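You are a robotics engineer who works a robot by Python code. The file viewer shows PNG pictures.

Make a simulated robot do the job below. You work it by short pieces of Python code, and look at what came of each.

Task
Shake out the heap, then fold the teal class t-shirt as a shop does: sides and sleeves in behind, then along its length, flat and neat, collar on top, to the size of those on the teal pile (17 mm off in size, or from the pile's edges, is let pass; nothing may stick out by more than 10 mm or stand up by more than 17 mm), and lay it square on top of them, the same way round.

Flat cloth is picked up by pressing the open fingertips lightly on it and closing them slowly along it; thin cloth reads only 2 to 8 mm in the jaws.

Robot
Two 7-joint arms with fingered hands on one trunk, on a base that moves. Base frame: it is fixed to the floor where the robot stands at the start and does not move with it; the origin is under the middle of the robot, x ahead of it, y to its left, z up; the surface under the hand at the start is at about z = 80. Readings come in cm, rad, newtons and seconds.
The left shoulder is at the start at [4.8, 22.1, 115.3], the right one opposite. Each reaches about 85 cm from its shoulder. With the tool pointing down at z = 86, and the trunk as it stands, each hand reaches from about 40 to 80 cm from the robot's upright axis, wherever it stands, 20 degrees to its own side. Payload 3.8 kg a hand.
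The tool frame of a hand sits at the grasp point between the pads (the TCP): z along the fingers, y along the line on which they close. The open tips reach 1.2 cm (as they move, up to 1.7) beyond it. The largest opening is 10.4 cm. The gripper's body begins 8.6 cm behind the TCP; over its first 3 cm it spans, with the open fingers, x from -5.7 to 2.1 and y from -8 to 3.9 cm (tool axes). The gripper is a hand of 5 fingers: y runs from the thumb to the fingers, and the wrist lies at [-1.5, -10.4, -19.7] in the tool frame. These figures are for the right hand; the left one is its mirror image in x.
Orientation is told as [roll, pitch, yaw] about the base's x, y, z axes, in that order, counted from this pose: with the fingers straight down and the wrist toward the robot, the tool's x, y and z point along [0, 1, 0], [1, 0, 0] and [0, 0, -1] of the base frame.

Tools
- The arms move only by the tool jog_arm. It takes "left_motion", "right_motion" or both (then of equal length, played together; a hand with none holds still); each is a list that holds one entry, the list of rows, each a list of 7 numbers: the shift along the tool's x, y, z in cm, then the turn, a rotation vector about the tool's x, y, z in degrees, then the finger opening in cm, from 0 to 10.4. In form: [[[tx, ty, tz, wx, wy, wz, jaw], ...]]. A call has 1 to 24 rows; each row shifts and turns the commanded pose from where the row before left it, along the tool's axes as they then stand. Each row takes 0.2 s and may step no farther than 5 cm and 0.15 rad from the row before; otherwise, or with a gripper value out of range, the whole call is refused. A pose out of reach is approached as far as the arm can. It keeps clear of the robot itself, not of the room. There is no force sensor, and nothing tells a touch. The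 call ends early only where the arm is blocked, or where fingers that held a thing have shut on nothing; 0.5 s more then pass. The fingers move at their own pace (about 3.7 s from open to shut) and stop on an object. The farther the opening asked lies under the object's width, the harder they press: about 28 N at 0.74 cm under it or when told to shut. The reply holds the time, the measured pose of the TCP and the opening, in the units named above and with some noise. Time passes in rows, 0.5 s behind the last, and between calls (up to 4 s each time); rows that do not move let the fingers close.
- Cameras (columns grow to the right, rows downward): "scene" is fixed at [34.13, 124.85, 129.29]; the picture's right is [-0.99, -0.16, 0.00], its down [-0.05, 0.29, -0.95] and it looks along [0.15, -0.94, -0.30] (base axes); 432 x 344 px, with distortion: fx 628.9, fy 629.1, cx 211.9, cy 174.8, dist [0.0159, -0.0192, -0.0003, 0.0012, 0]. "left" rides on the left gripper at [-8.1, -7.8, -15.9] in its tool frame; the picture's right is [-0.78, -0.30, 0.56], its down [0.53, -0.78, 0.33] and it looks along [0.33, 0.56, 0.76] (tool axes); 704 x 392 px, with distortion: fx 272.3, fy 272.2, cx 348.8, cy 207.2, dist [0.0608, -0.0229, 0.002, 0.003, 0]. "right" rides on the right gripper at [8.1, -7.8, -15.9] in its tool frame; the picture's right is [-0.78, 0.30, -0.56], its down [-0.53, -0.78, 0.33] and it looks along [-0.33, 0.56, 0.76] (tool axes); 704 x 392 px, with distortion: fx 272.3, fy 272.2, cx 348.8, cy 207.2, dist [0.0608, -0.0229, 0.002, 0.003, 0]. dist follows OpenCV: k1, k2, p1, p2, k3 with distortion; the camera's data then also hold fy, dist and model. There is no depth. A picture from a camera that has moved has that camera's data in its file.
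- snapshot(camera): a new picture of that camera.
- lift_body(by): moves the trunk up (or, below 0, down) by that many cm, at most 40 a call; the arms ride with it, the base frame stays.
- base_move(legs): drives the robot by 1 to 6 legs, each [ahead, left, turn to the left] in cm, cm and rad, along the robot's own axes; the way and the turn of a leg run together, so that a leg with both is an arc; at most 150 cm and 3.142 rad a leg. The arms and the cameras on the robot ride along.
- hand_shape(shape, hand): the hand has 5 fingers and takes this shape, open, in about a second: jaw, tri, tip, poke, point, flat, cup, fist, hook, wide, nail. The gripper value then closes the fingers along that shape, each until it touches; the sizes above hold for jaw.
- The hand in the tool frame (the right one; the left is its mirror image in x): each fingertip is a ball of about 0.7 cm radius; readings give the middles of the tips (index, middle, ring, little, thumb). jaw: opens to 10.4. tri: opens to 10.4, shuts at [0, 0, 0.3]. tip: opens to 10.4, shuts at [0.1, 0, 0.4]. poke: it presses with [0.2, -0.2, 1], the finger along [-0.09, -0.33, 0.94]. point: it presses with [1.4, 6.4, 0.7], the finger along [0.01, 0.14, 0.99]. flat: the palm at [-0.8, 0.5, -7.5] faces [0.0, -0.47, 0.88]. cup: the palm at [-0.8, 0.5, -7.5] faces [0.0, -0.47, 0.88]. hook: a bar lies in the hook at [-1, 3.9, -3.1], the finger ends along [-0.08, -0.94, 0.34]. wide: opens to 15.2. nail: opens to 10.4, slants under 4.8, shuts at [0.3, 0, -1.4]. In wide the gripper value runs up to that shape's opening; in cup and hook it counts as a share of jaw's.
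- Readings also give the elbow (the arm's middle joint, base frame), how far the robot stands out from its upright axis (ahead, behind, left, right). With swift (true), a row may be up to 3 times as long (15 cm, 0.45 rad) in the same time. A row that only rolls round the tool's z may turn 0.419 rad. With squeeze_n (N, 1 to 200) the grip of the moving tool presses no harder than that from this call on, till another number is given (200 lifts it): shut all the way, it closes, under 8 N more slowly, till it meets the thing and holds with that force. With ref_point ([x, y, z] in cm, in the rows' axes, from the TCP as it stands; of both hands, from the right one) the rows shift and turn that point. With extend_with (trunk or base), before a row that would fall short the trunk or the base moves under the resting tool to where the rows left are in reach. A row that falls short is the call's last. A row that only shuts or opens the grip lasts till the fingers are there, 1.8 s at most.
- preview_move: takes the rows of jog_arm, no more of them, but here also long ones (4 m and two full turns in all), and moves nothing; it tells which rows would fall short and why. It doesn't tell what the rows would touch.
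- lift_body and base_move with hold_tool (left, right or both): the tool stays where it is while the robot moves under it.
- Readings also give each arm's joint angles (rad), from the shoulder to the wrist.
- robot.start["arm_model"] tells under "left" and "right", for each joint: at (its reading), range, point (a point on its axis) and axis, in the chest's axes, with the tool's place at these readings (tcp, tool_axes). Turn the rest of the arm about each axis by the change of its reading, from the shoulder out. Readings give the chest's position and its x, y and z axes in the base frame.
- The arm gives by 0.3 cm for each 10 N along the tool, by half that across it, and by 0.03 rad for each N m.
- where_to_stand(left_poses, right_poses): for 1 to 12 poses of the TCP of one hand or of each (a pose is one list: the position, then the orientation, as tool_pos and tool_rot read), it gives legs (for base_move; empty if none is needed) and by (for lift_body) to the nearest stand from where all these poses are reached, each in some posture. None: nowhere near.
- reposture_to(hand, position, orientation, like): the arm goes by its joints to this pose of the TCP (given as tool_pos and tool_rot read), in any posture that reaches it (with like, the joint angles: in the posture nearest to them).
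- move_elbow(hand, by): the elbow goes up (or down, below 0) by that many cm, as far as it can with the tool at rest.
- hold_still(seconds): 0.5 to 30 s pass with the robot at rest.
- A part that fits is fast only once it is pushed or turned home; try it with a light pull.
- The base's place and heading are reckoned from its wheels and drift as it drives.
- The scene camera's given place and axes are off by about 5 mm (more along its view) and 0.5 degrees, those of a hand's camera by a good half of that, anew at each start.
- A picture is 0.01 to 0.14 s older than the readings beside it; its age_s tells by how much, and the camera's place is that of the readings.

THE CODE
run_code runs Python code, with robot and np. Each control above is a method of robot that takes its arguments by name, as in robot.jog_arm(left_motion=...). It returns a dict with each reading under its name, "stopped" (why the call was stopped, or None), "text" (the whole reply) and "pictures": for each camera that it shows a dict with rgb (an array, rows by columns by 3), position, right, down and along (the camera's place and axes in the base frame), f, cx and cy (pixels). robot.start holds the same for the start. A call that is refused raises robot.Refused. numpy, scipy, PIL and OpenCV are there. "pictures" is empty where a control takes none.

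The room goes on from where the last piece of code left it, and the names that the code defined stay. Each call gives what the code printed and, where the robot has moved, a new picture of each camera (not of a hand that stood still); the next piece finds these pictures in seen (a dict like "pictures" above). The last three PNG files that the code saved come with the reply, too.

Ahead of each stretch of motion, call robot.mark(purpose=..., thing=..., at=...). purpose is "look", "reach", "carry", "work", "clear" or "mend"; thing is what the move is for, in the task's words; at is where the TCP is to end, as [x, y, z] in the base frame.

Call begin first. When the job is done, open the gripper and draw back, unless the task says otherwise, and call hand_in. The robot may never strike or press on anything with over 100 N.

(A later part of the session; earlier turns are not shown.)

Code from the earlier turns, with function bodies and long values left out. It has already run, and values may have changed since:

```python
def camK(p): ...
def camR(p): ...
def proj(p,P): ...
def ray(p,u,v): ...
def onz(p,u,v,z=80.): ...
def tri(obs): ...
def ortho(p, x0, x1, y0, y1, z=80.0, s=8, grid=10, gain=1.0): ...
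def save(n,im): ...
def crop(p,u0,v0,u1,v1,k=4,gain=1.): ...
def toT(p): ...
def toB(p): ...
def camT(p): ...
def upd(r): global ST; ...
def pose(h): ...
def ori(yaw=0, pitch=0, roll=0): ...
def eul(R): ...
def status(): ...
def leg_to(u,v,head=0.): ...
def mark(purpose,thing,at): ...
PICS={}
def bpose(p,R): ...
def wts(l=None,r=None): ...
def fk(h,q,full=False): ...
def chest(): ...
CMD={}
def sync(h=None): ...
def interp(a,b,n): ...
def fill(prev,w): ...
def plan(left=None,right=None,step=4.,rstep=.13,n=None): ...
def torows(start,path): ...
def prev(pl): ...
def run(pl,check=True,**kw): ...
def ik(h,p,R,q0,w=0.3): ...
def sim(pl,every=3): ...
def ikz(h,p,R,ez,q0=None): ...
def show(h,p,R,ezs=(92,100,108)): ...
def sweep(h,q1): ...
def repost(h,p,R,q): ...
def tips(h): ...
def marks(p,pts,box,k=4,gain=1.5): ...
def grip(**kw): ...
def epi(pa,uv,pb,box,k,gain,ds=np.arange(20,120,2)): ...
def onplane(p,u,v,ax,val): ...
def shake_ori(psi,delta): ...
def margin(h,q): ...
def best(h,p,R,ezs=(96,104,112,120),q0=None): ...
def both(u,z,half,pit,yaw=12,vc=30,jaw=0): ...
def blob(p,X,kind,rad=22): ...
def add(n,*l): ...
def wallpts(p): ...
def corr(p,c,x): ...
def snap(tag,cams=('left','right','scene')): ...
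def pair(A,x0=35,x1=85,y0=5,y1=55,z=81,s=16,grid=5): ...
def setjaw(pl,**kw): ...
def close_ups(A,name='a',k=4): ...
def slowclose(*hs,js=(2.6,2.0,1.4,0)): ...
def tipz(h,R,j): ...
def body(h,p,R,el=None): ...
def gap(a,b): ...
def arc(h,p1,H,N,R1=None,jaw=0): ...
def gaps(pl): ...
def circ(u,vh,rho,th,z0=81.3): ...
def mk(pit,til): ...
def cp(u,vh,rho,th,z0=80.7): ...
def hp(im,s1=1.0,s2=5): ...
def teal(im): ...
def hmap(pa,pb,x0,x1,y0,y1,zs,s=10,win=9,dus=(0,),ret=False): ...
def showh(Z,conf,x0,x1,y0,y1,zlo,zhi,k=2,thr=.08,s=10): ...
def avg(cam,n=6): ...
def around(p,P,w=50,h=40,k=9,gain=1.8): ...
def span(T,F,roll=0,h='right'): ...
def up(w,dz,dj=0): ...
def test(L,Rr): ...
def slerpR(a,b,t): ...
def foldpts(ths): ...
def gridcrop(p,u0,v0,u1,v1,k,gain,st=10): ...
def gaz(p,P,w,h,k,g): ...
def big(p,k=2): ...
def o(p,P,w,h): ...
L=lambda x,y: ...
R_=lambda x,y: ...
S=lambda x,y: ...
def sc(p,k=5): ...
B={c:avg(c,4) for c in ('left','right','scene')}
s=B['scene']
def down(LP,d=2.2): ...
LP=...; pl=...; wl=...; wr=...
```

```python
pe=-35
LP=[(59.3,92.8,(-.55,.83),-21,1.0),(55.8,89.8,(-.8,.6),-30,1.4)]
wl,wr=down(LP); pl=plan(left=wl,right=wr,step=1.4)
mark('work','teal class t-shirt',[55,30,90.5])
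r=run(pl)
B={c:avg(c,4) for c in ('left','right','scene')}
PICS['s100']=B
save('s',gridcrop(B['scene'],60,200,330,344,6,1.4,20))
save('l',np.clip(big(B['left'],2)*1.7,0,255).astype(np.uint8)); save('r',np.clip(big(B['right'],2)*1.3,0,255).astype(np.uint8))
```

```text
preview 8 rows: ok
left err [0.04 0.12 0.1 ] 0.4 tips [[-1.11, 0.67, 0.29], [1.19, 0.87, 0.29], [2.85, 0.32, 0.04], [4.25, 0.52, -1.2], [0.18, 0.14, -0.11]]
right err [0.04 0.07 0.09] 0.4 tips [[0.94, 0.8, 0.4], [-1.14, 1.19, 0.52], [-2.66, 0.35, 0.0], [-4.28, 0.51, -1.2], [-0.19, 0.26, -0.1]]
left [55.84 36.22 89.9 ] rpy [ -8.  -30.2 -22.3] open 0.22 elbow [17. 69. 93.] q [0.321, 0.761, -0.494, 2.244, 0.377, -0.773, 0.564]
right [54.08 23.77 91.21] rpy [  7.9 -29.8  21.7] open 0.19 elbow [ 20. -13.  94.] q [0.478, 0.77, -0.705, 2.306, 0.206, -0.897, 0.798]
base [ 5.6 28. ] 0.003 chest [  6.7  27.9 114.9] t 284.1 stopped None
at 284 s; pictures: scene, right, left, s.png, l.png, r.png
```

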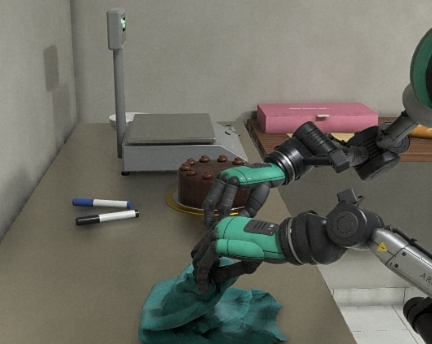

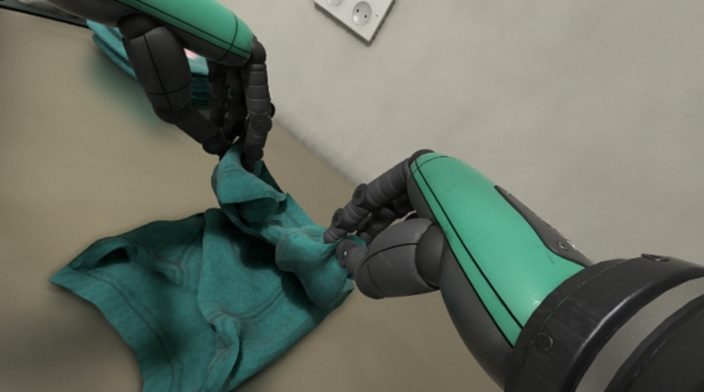

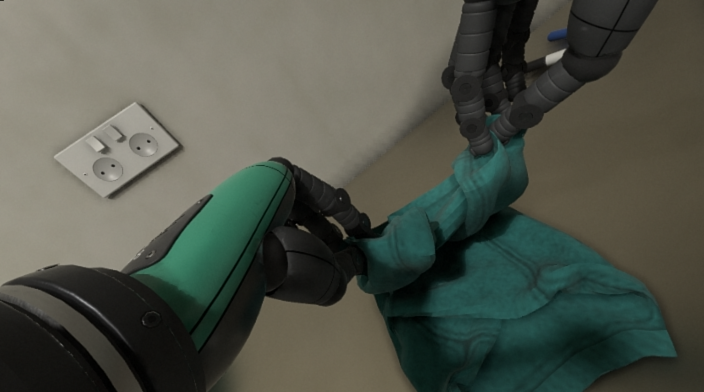

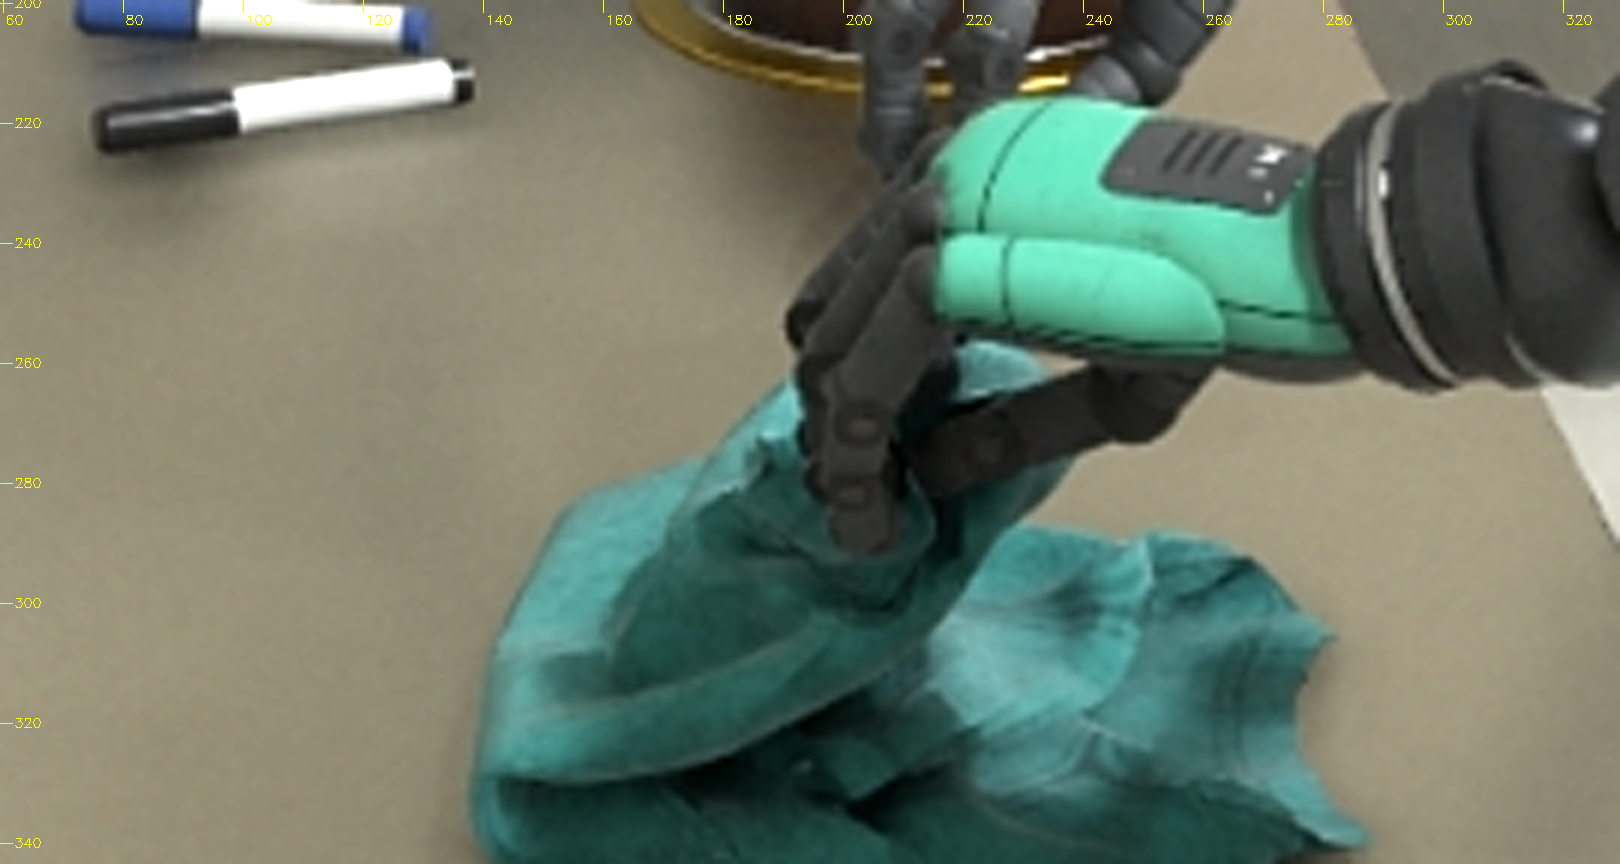

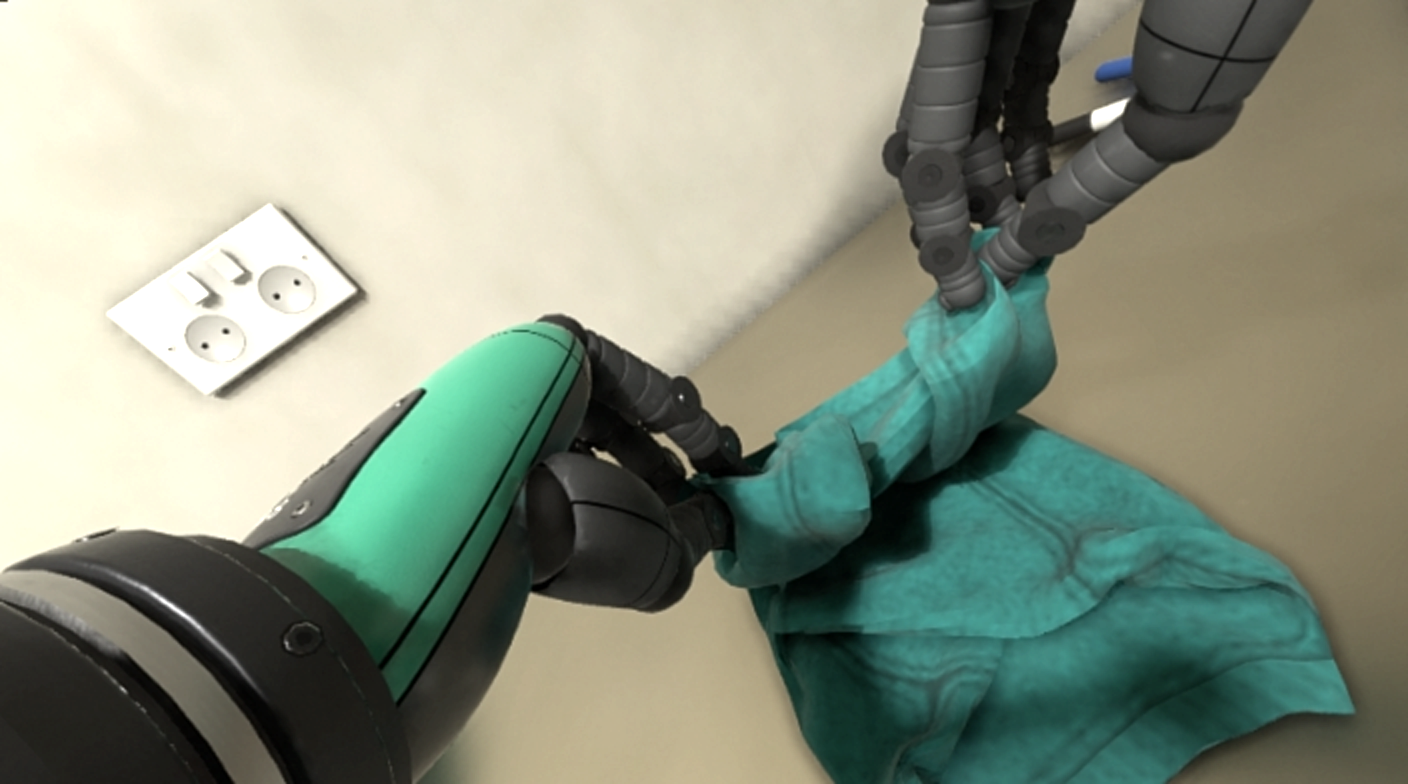

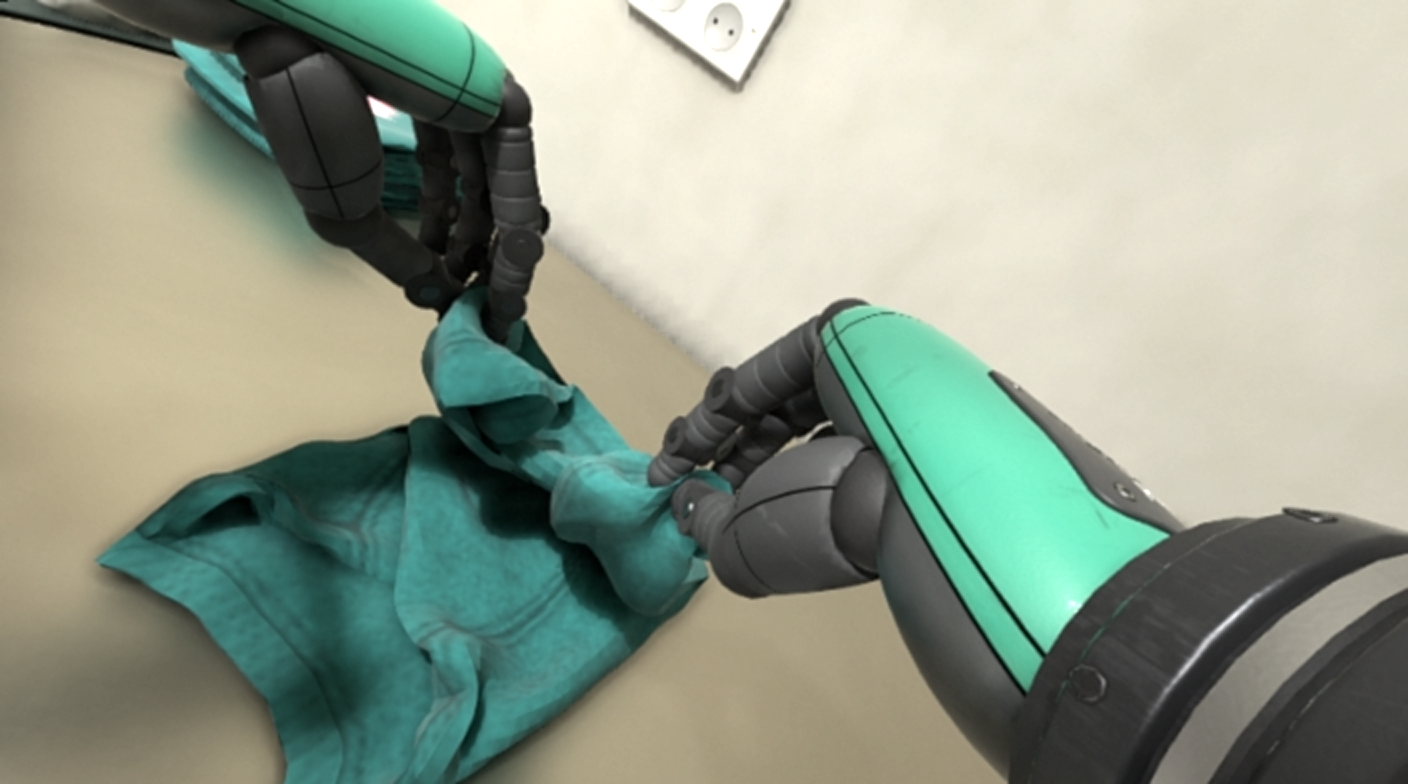

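```python
s=B['scene']
for nm,(x,y,z) in {'foldL':(138,332,81.7),'foldM':(142,305,82.3),'foldR':(153,285.5,82.5),'hornR':(282,305.5,80.4),'hornL':(288,339.5,80.4)}.items(): print(nm,onz(s,x,y,z).round(1))
for v in (21,25,29,33,37): print(v,[proj(s,np.array([[66.6,v,z]]))[0].round(0) for z in (81.5,82.5)])
save('p',pair(B,42,72,16,44,81.5,28,1))
```

```text
foldL [66.9 35.4 81.7]
foldM [66.6 28.8 82.3]
foldR [65.2 22.9 82.5]
hornR [44.9 26.8 80.4]
hornL [45.7 36.5 80.4]
21 [array([145., 286.]), array([144., 280.])]
25 [array([144., 298.]), array([143., 292.])]
29 [array([142., 310.]), array([142., 304.])]
33 [array([141., 324.]), array([141., 318.])]
37 [array([139., 339.]), array([139., 333.])]
at 284 s; pictures: p.png
```

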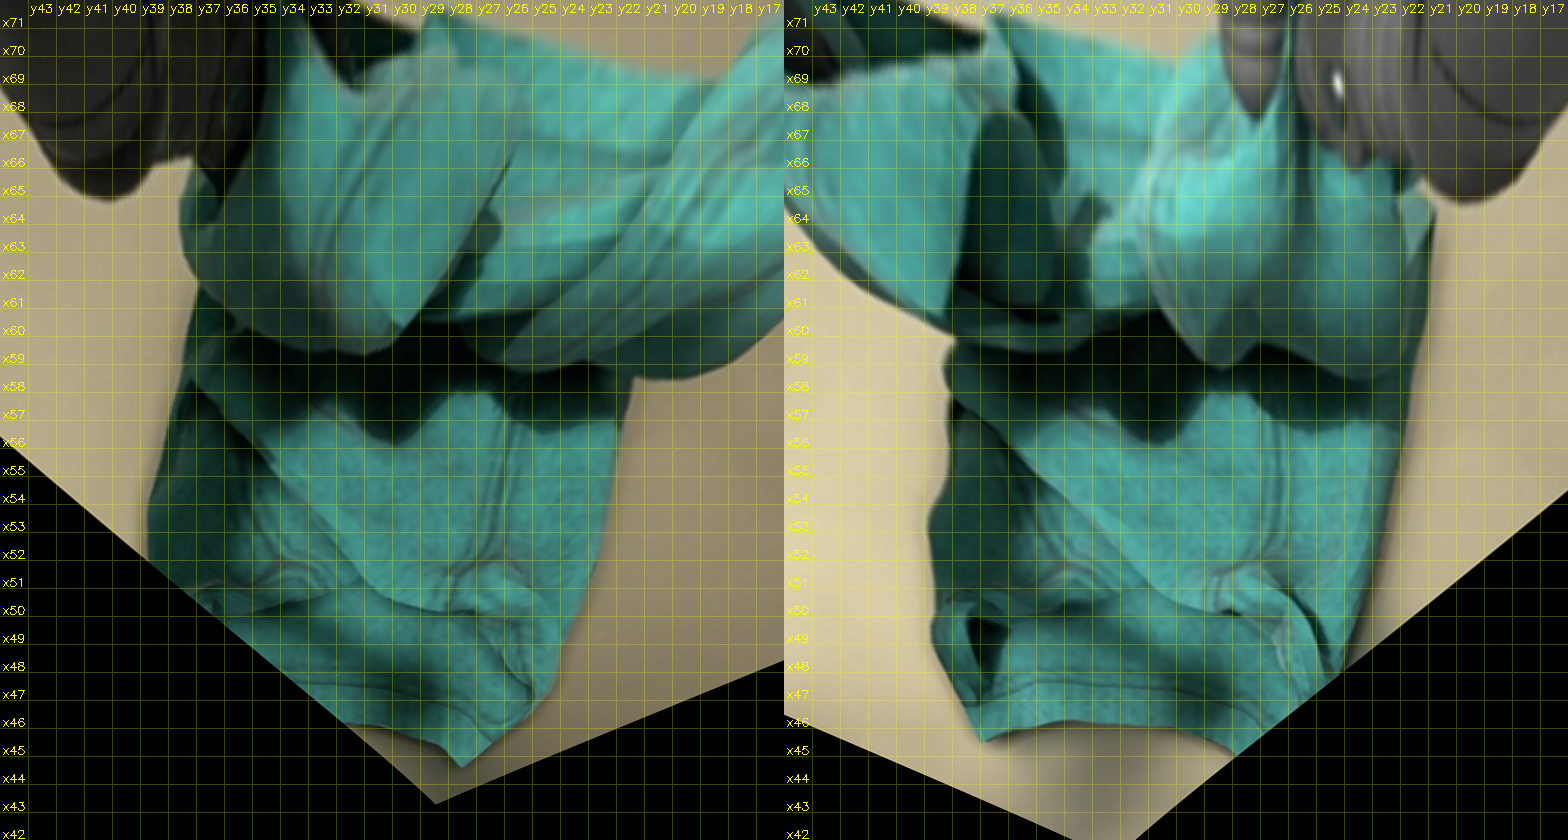

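```python
RL=ori(-22,-33,-8);RR=ori(22,-33,8)
wl=[(np.array([54.5,36.7,87.0]),RL,0),(np.array([53.9,37.0,84.6]),RL,0)]
wr=[(np.array([52.7,24.2,87.6]),RR,0),(np.array([52.1,24.5,84.6]),RR,0)]
pl=plan(left=wl,right=wr,step=1.2)
mark('work','teal class t-shirt',[53,30.7,84.6])
r=run(pl)
B={c:avg(c,4) for c in ('left','right','scene')}
PICS['s101']=B
save('s',gridcrop(B['scene'],110,230,330,344,7,1.6,20))
save('l',np.clip(big(B['left'],2)*1.7,0,255).astype(np.uint8)); save('r',np.clip(big(B['right'],2)*1.3,0,255).astype(np.uint8))
```

```text
preview 7 rows: ok
left err [-0.06  0.12  0.09] 0.4 tips [[-1.11, 0.67, 0.29], [1.19, 0.87, 0.29], [2.85, 0.32, 0.04], [4.25, 0.52, -1.2], [0.18, 0.14, -0.11]]
right err [-0.01  0.11  0.05] 0.4 tips [[0.94, 0.8, 0.4], [-1.14, 1.19, 0.52], [-2.66, 0.35, 0.0], [-4.28, 0.51, -1.2], [-0.19, 0.26, -0.1]]
left [53.84 37.12 84.69] rpy [ -7.8 -32.8 -22.4] open 0.22 elbow [12. 69. 92.] q [0.108, 0.763, -0.459, 2.217, 0.225, -0.562, 0.576]
right [52.09 24.61 84.65] rpy [  8.2 -32.8  21.6] open 0.19 elbow [ 16. -12.  92.] q [0.264, 0.733, -0.733, 2.241, -0.096, -0.695, 0.885]
base [ 5.6 28. ] 0.003 chest [  6.7  27.9 114.9] t 286.3 stopped None
at 287 s; pictures: scene, right, left, s.png, l.png, r.png
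```

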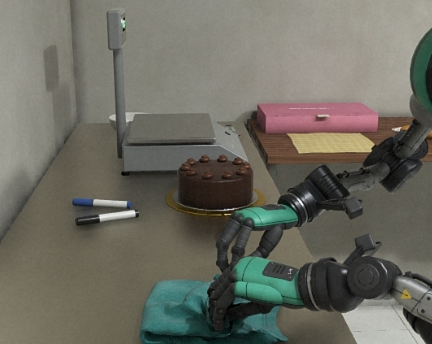

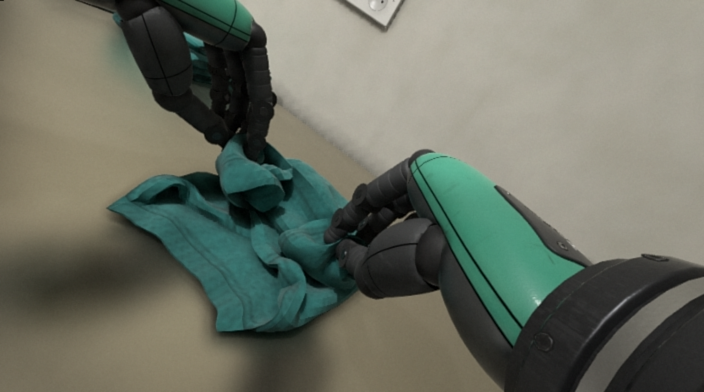

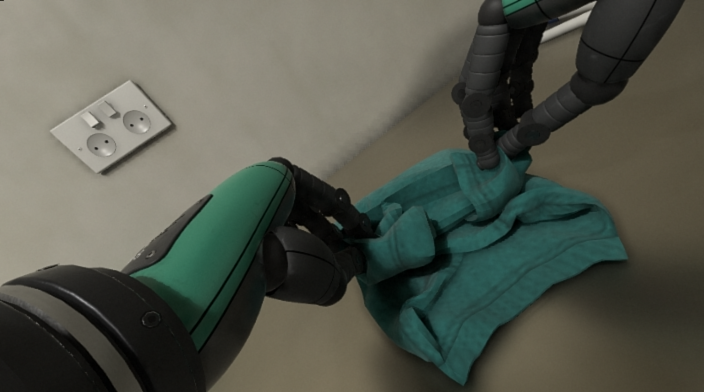

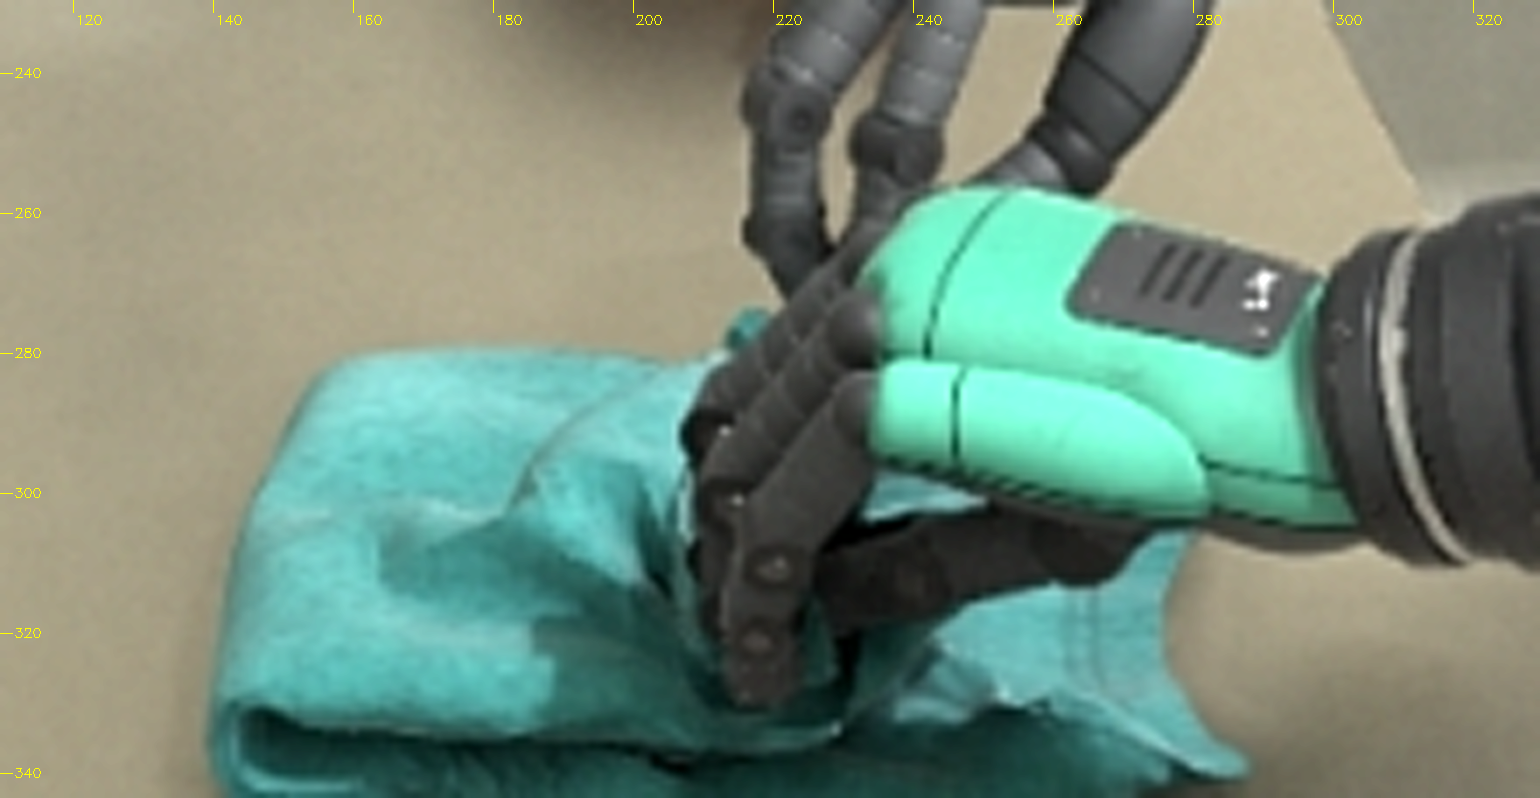

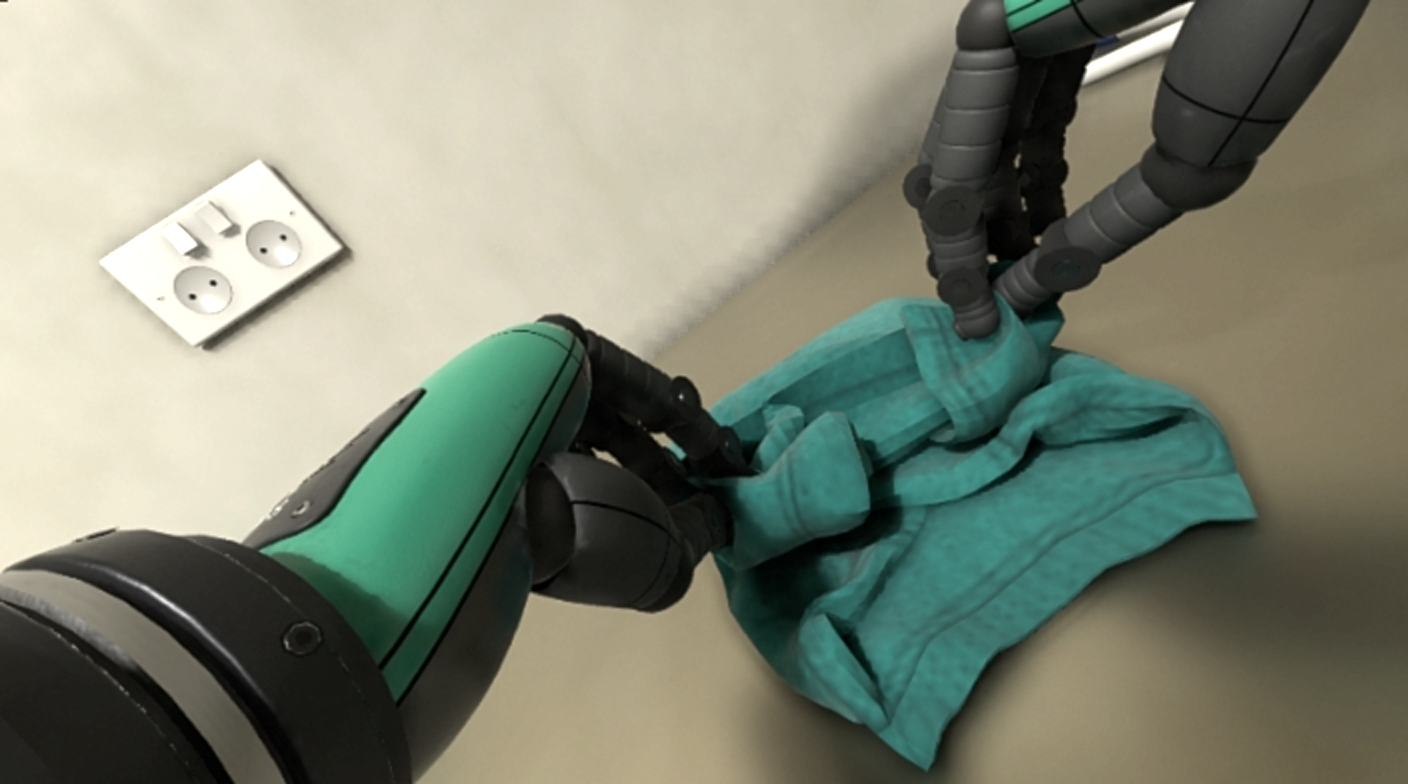

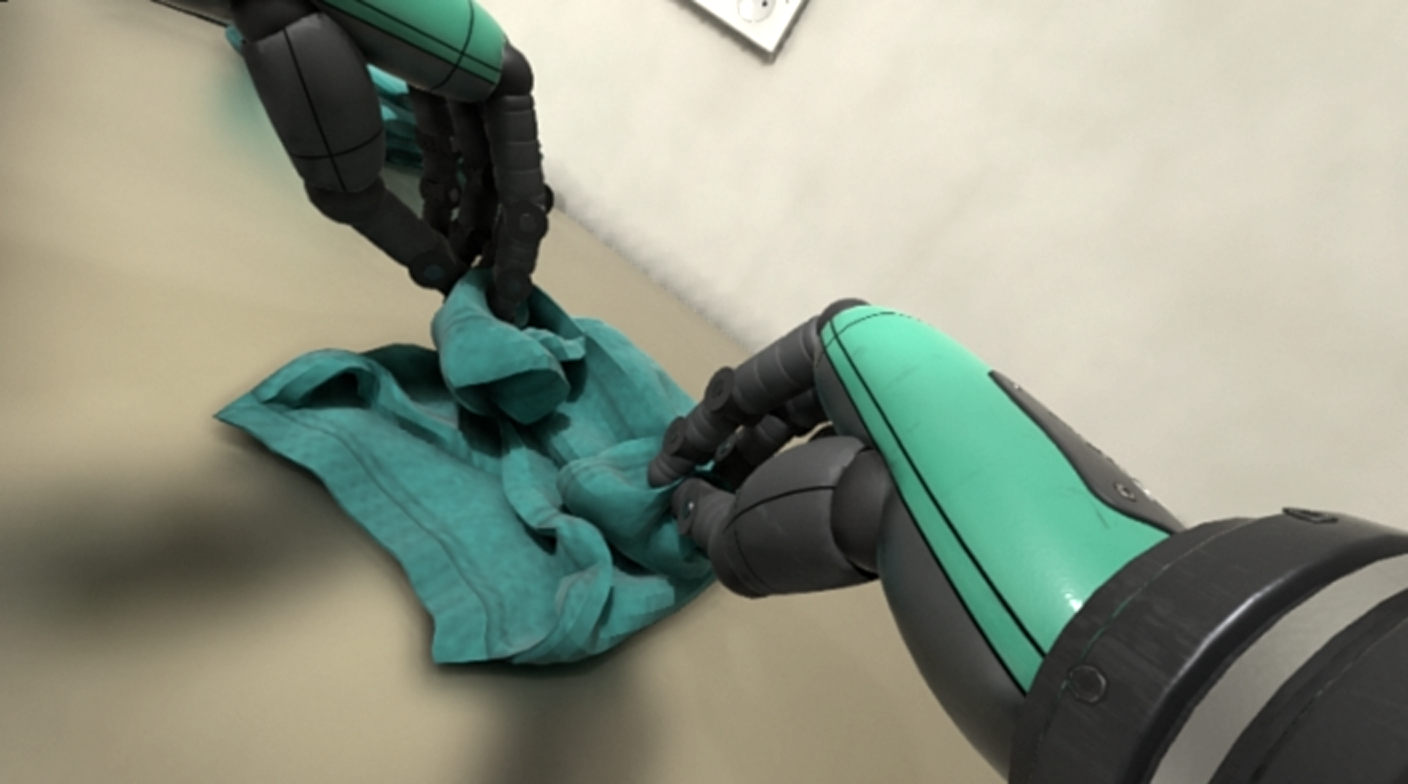

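```python
pL=CMD['left'][0];pR=CMD['right'][0]
mark('clear','teal class t-shirt',[55,30.7,91])
wl=[(pL,RL,1.4),(pL+[0,0,.3],RL,2.6),(pL+[-.3,0,2.6],ori(-22,-28,-8),3.2),(np.array([56,37.6,91.5]),ori(-18,-10,-6),3.2)]
wr=[(pR,RR,1.4),(pR+[0,0,.3],RR,2.6),(pR+[-.3,0,2.6],ori(22,-28,8),3.2),(np.array([55,23.8,91.5]),ori(18,-10,6),3.2)]
pl=plan(left=wl,right=wr,step=[1,1,.8,1.6],n=[2,2,0,0]);gaps(pl)
r=run(pl)
B={c:avg(c,6) for c in ('left','right','scene')}
PICS['s102']=B
save('s',gridcrop(B['scene'],110,230,330,344,7,1.5,20))
save('l',around(B['left'],np.array([55,31,83.]),w=150,h=100,k=5,gain=1.8)); save('r',around(B['right'],np.array([55,31,83.]),w=150,h=100,k=5,gain=1.4))
```

```text
gaps [8.6, 8.6, 8.6, 8.6, 8.6, 8.6, 8.6, 7.7, 6.5, 5.3, 4.0]
preview 11 rows: ok
left err [-0.04  0.08  0.12] 0.3 tips [[-0.6, 2.26, 0.45], [1.05, 2.32, 0.48], [2.83, 2.41, -0.04], [4.19, 2.5, -1.21], [0.01, -2.33, 0.22]]
right err [-0.05  0.08  0.07] 0.3 tips [[0.59, 2.27, 0.4], [-1.17, 2.32, 0.46], [-2.74, 2.29, 0.05], [-4.27, 2.57, -1.18], [-0.06, -2.39, 0.31]]
left [55.96 37.68 91.62] rpy [ -6.1  -9.9 -18.3] open 3.0 elbow [24. 67. 95.] q [0.639, 0.675, -0.553, 2.168, 0.609, -1.321, 0.565]
right [54.95 23.88 91.57] rpy [  6.1 -10.1  17.7] open 3.12 elbow [27. -9. 95.] q [0.757, 0.597, -0.749, 2.164, 0.489, -1.374, 0.731]
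base [ 5.6 28. ] 0.003 chest [  6.6  27.9 115. ] t 290.5 stopped None
at 291 s; pictures: scene, right, left, s.png, l.png, r.png
```

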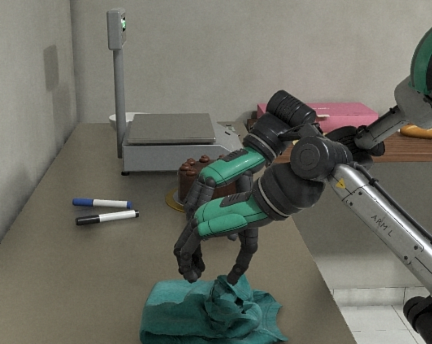

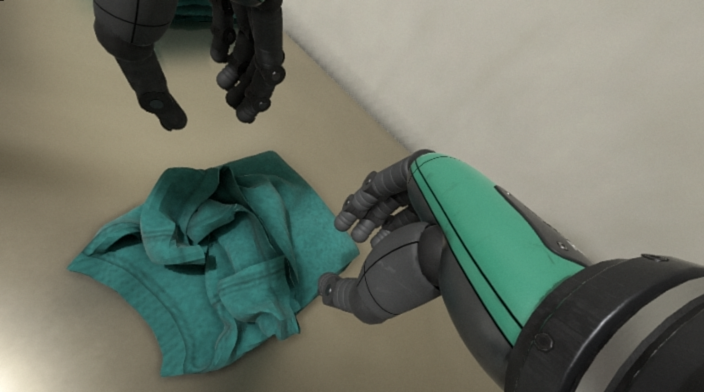

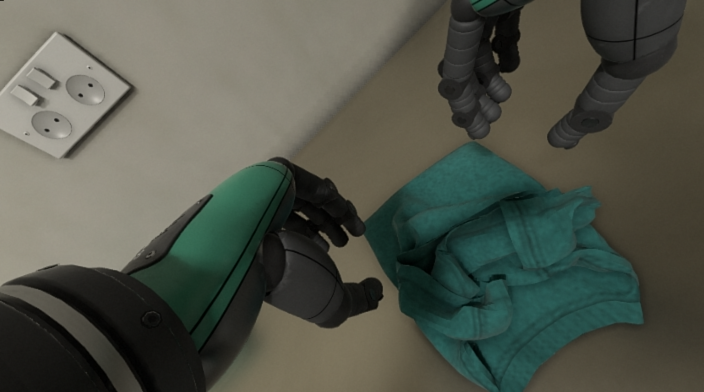

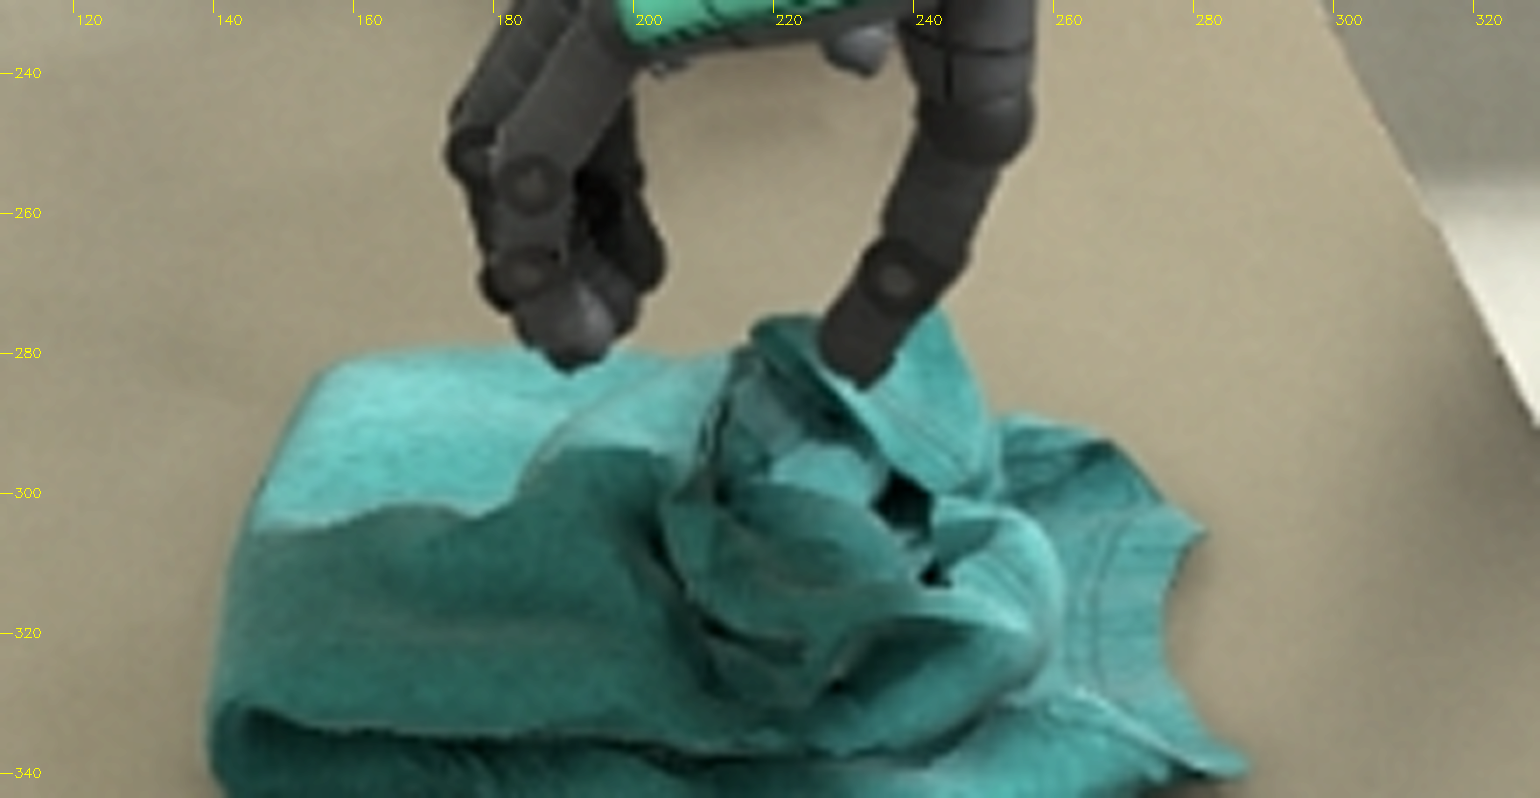

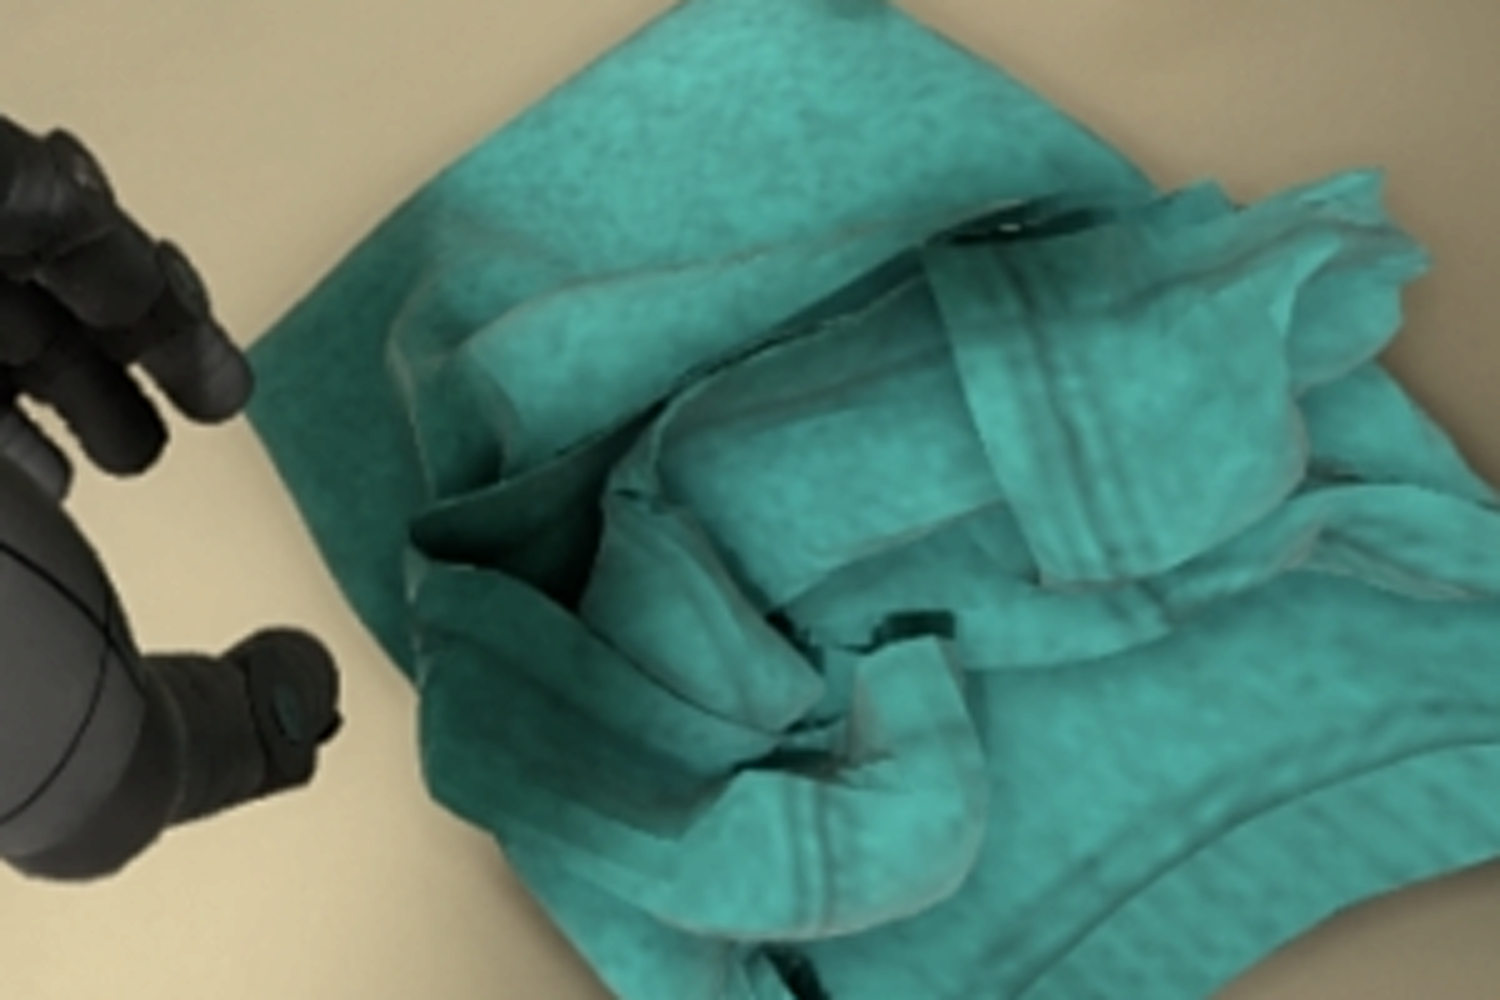

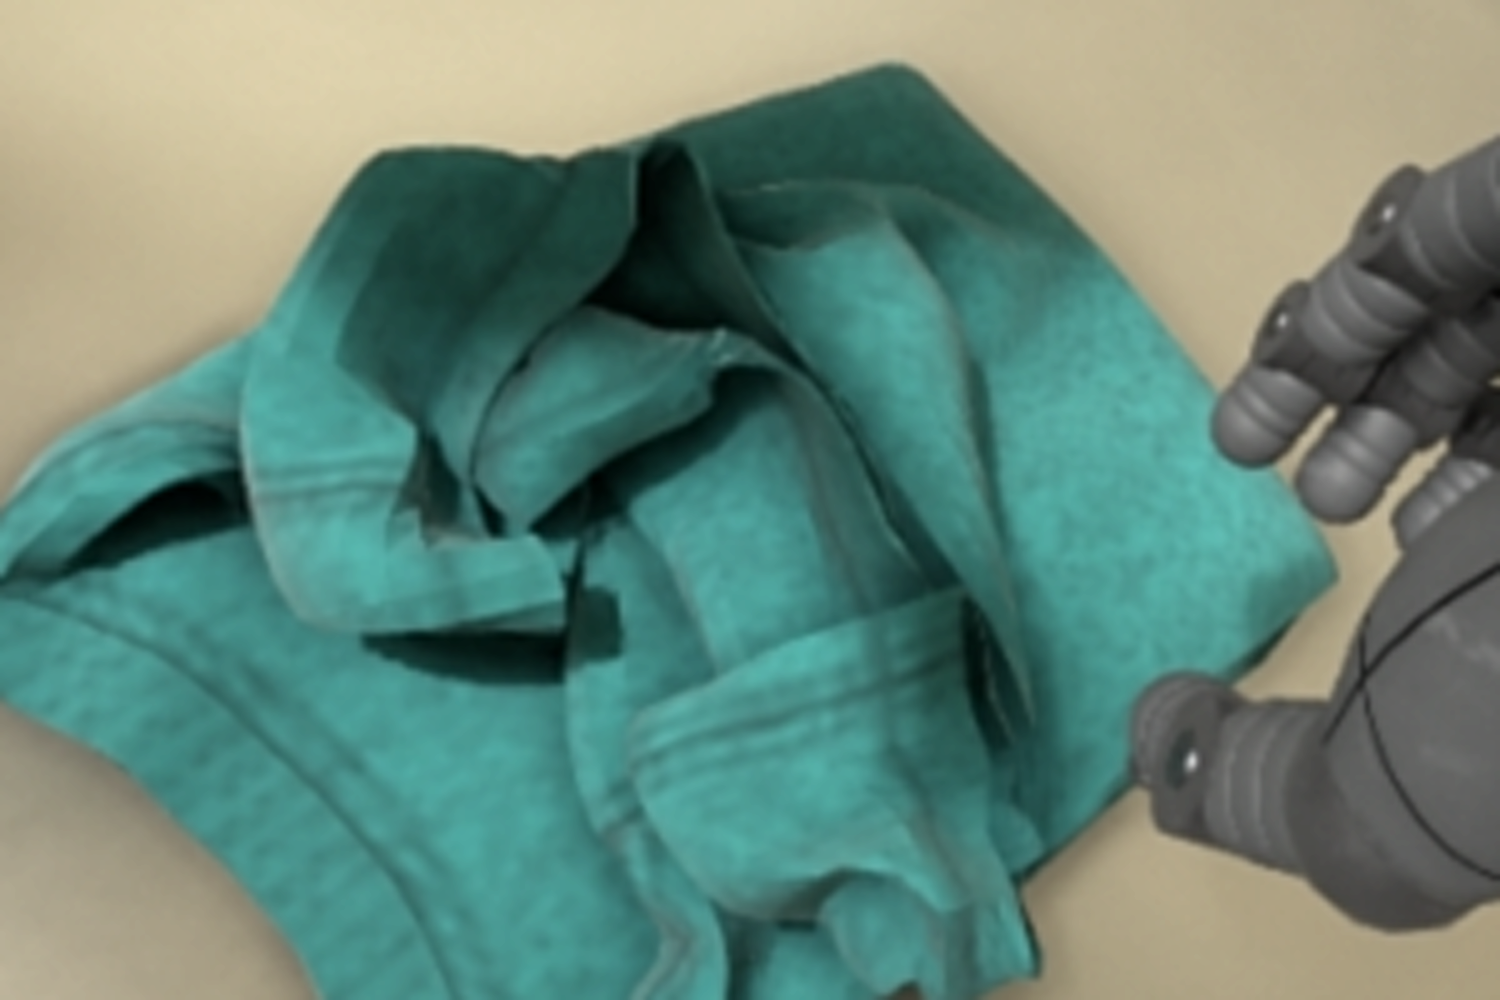

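```python
Z,conf,du=hmap(B['left'],B['right'],42,70,17,43,np.arange(80,89,.2),win=5,dus=(-.3,0,.3))
print(du)
save('h',showh(Z,conf,42,70,17,43,80,88,4))
save('p',pair(B,42,70,17,43,84,32,1))
ol=o(B['left'],[55,31,83],150,100); orr=o(B['right'],[55,31,83],150,100)
L=lambda x,y:(B['left'],ol[0]+x/5-.5,ol[1]+y/5-.5)
R_=lambda x,y:(B['right'],orr[0]+x/5-.5,orr[1]+y/5-.5)
for nm,obs in [('hem left corner',[L(410,535),R_(660,140)]),('hem seam L',[L(635,490),R_(720,345)]),('Rflap hem corner',[L(925,250),R_(965,590)]),('Rflap bottom',[L(1045,585),R_(630,720)]),('Lflap tip',[L(940,640),R_(560,540)]),('Lflap seam',[L(810,780),R_(410,470)]),('Rcorner',[L(1215,182),R_(1030,885)]),('Rloop',[L(1380,170),R_(1040,975)]),('ridge',[L(460,350),R_(880,215)]),('left corner roll',[L(430,790),R_(380,150)]),('foldL',[L(245,360),R_(900,65)])]:
    X,e=tri(obs);print(nm,X.round(1),np.round(e,2))
```

```text
0
hem left corner [56.2 35.7 87.8] [0.06 0.06]
hem seam L [54.7 32.6 86.7] [0. 0.]
Rflap hem corner [54.2 27.  86.9] [0.04 0.04]
Rflap bottom [50.8 29.4 83.7] [0.06 0.06]
Lflap tip [50.4 31.5 87.1] [0.22 0.22]
Lflap seam [50.5 34.  85.6] [0.04 0.04]
Rcorner [52.9 22.9 84.3] [0.2 0.2]
Rloop [51.4 22.1 85.1] [0.02 0.02]
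ridge [58.6 32.8 87.2] [0.03 0.03]
left corner roll [53.5 38.2 86.5] [0.1 0.1]
foldL [63.4 35.8 85.6] [0.1 0.1]
at 291 s; pictures: h.png, p.png
```

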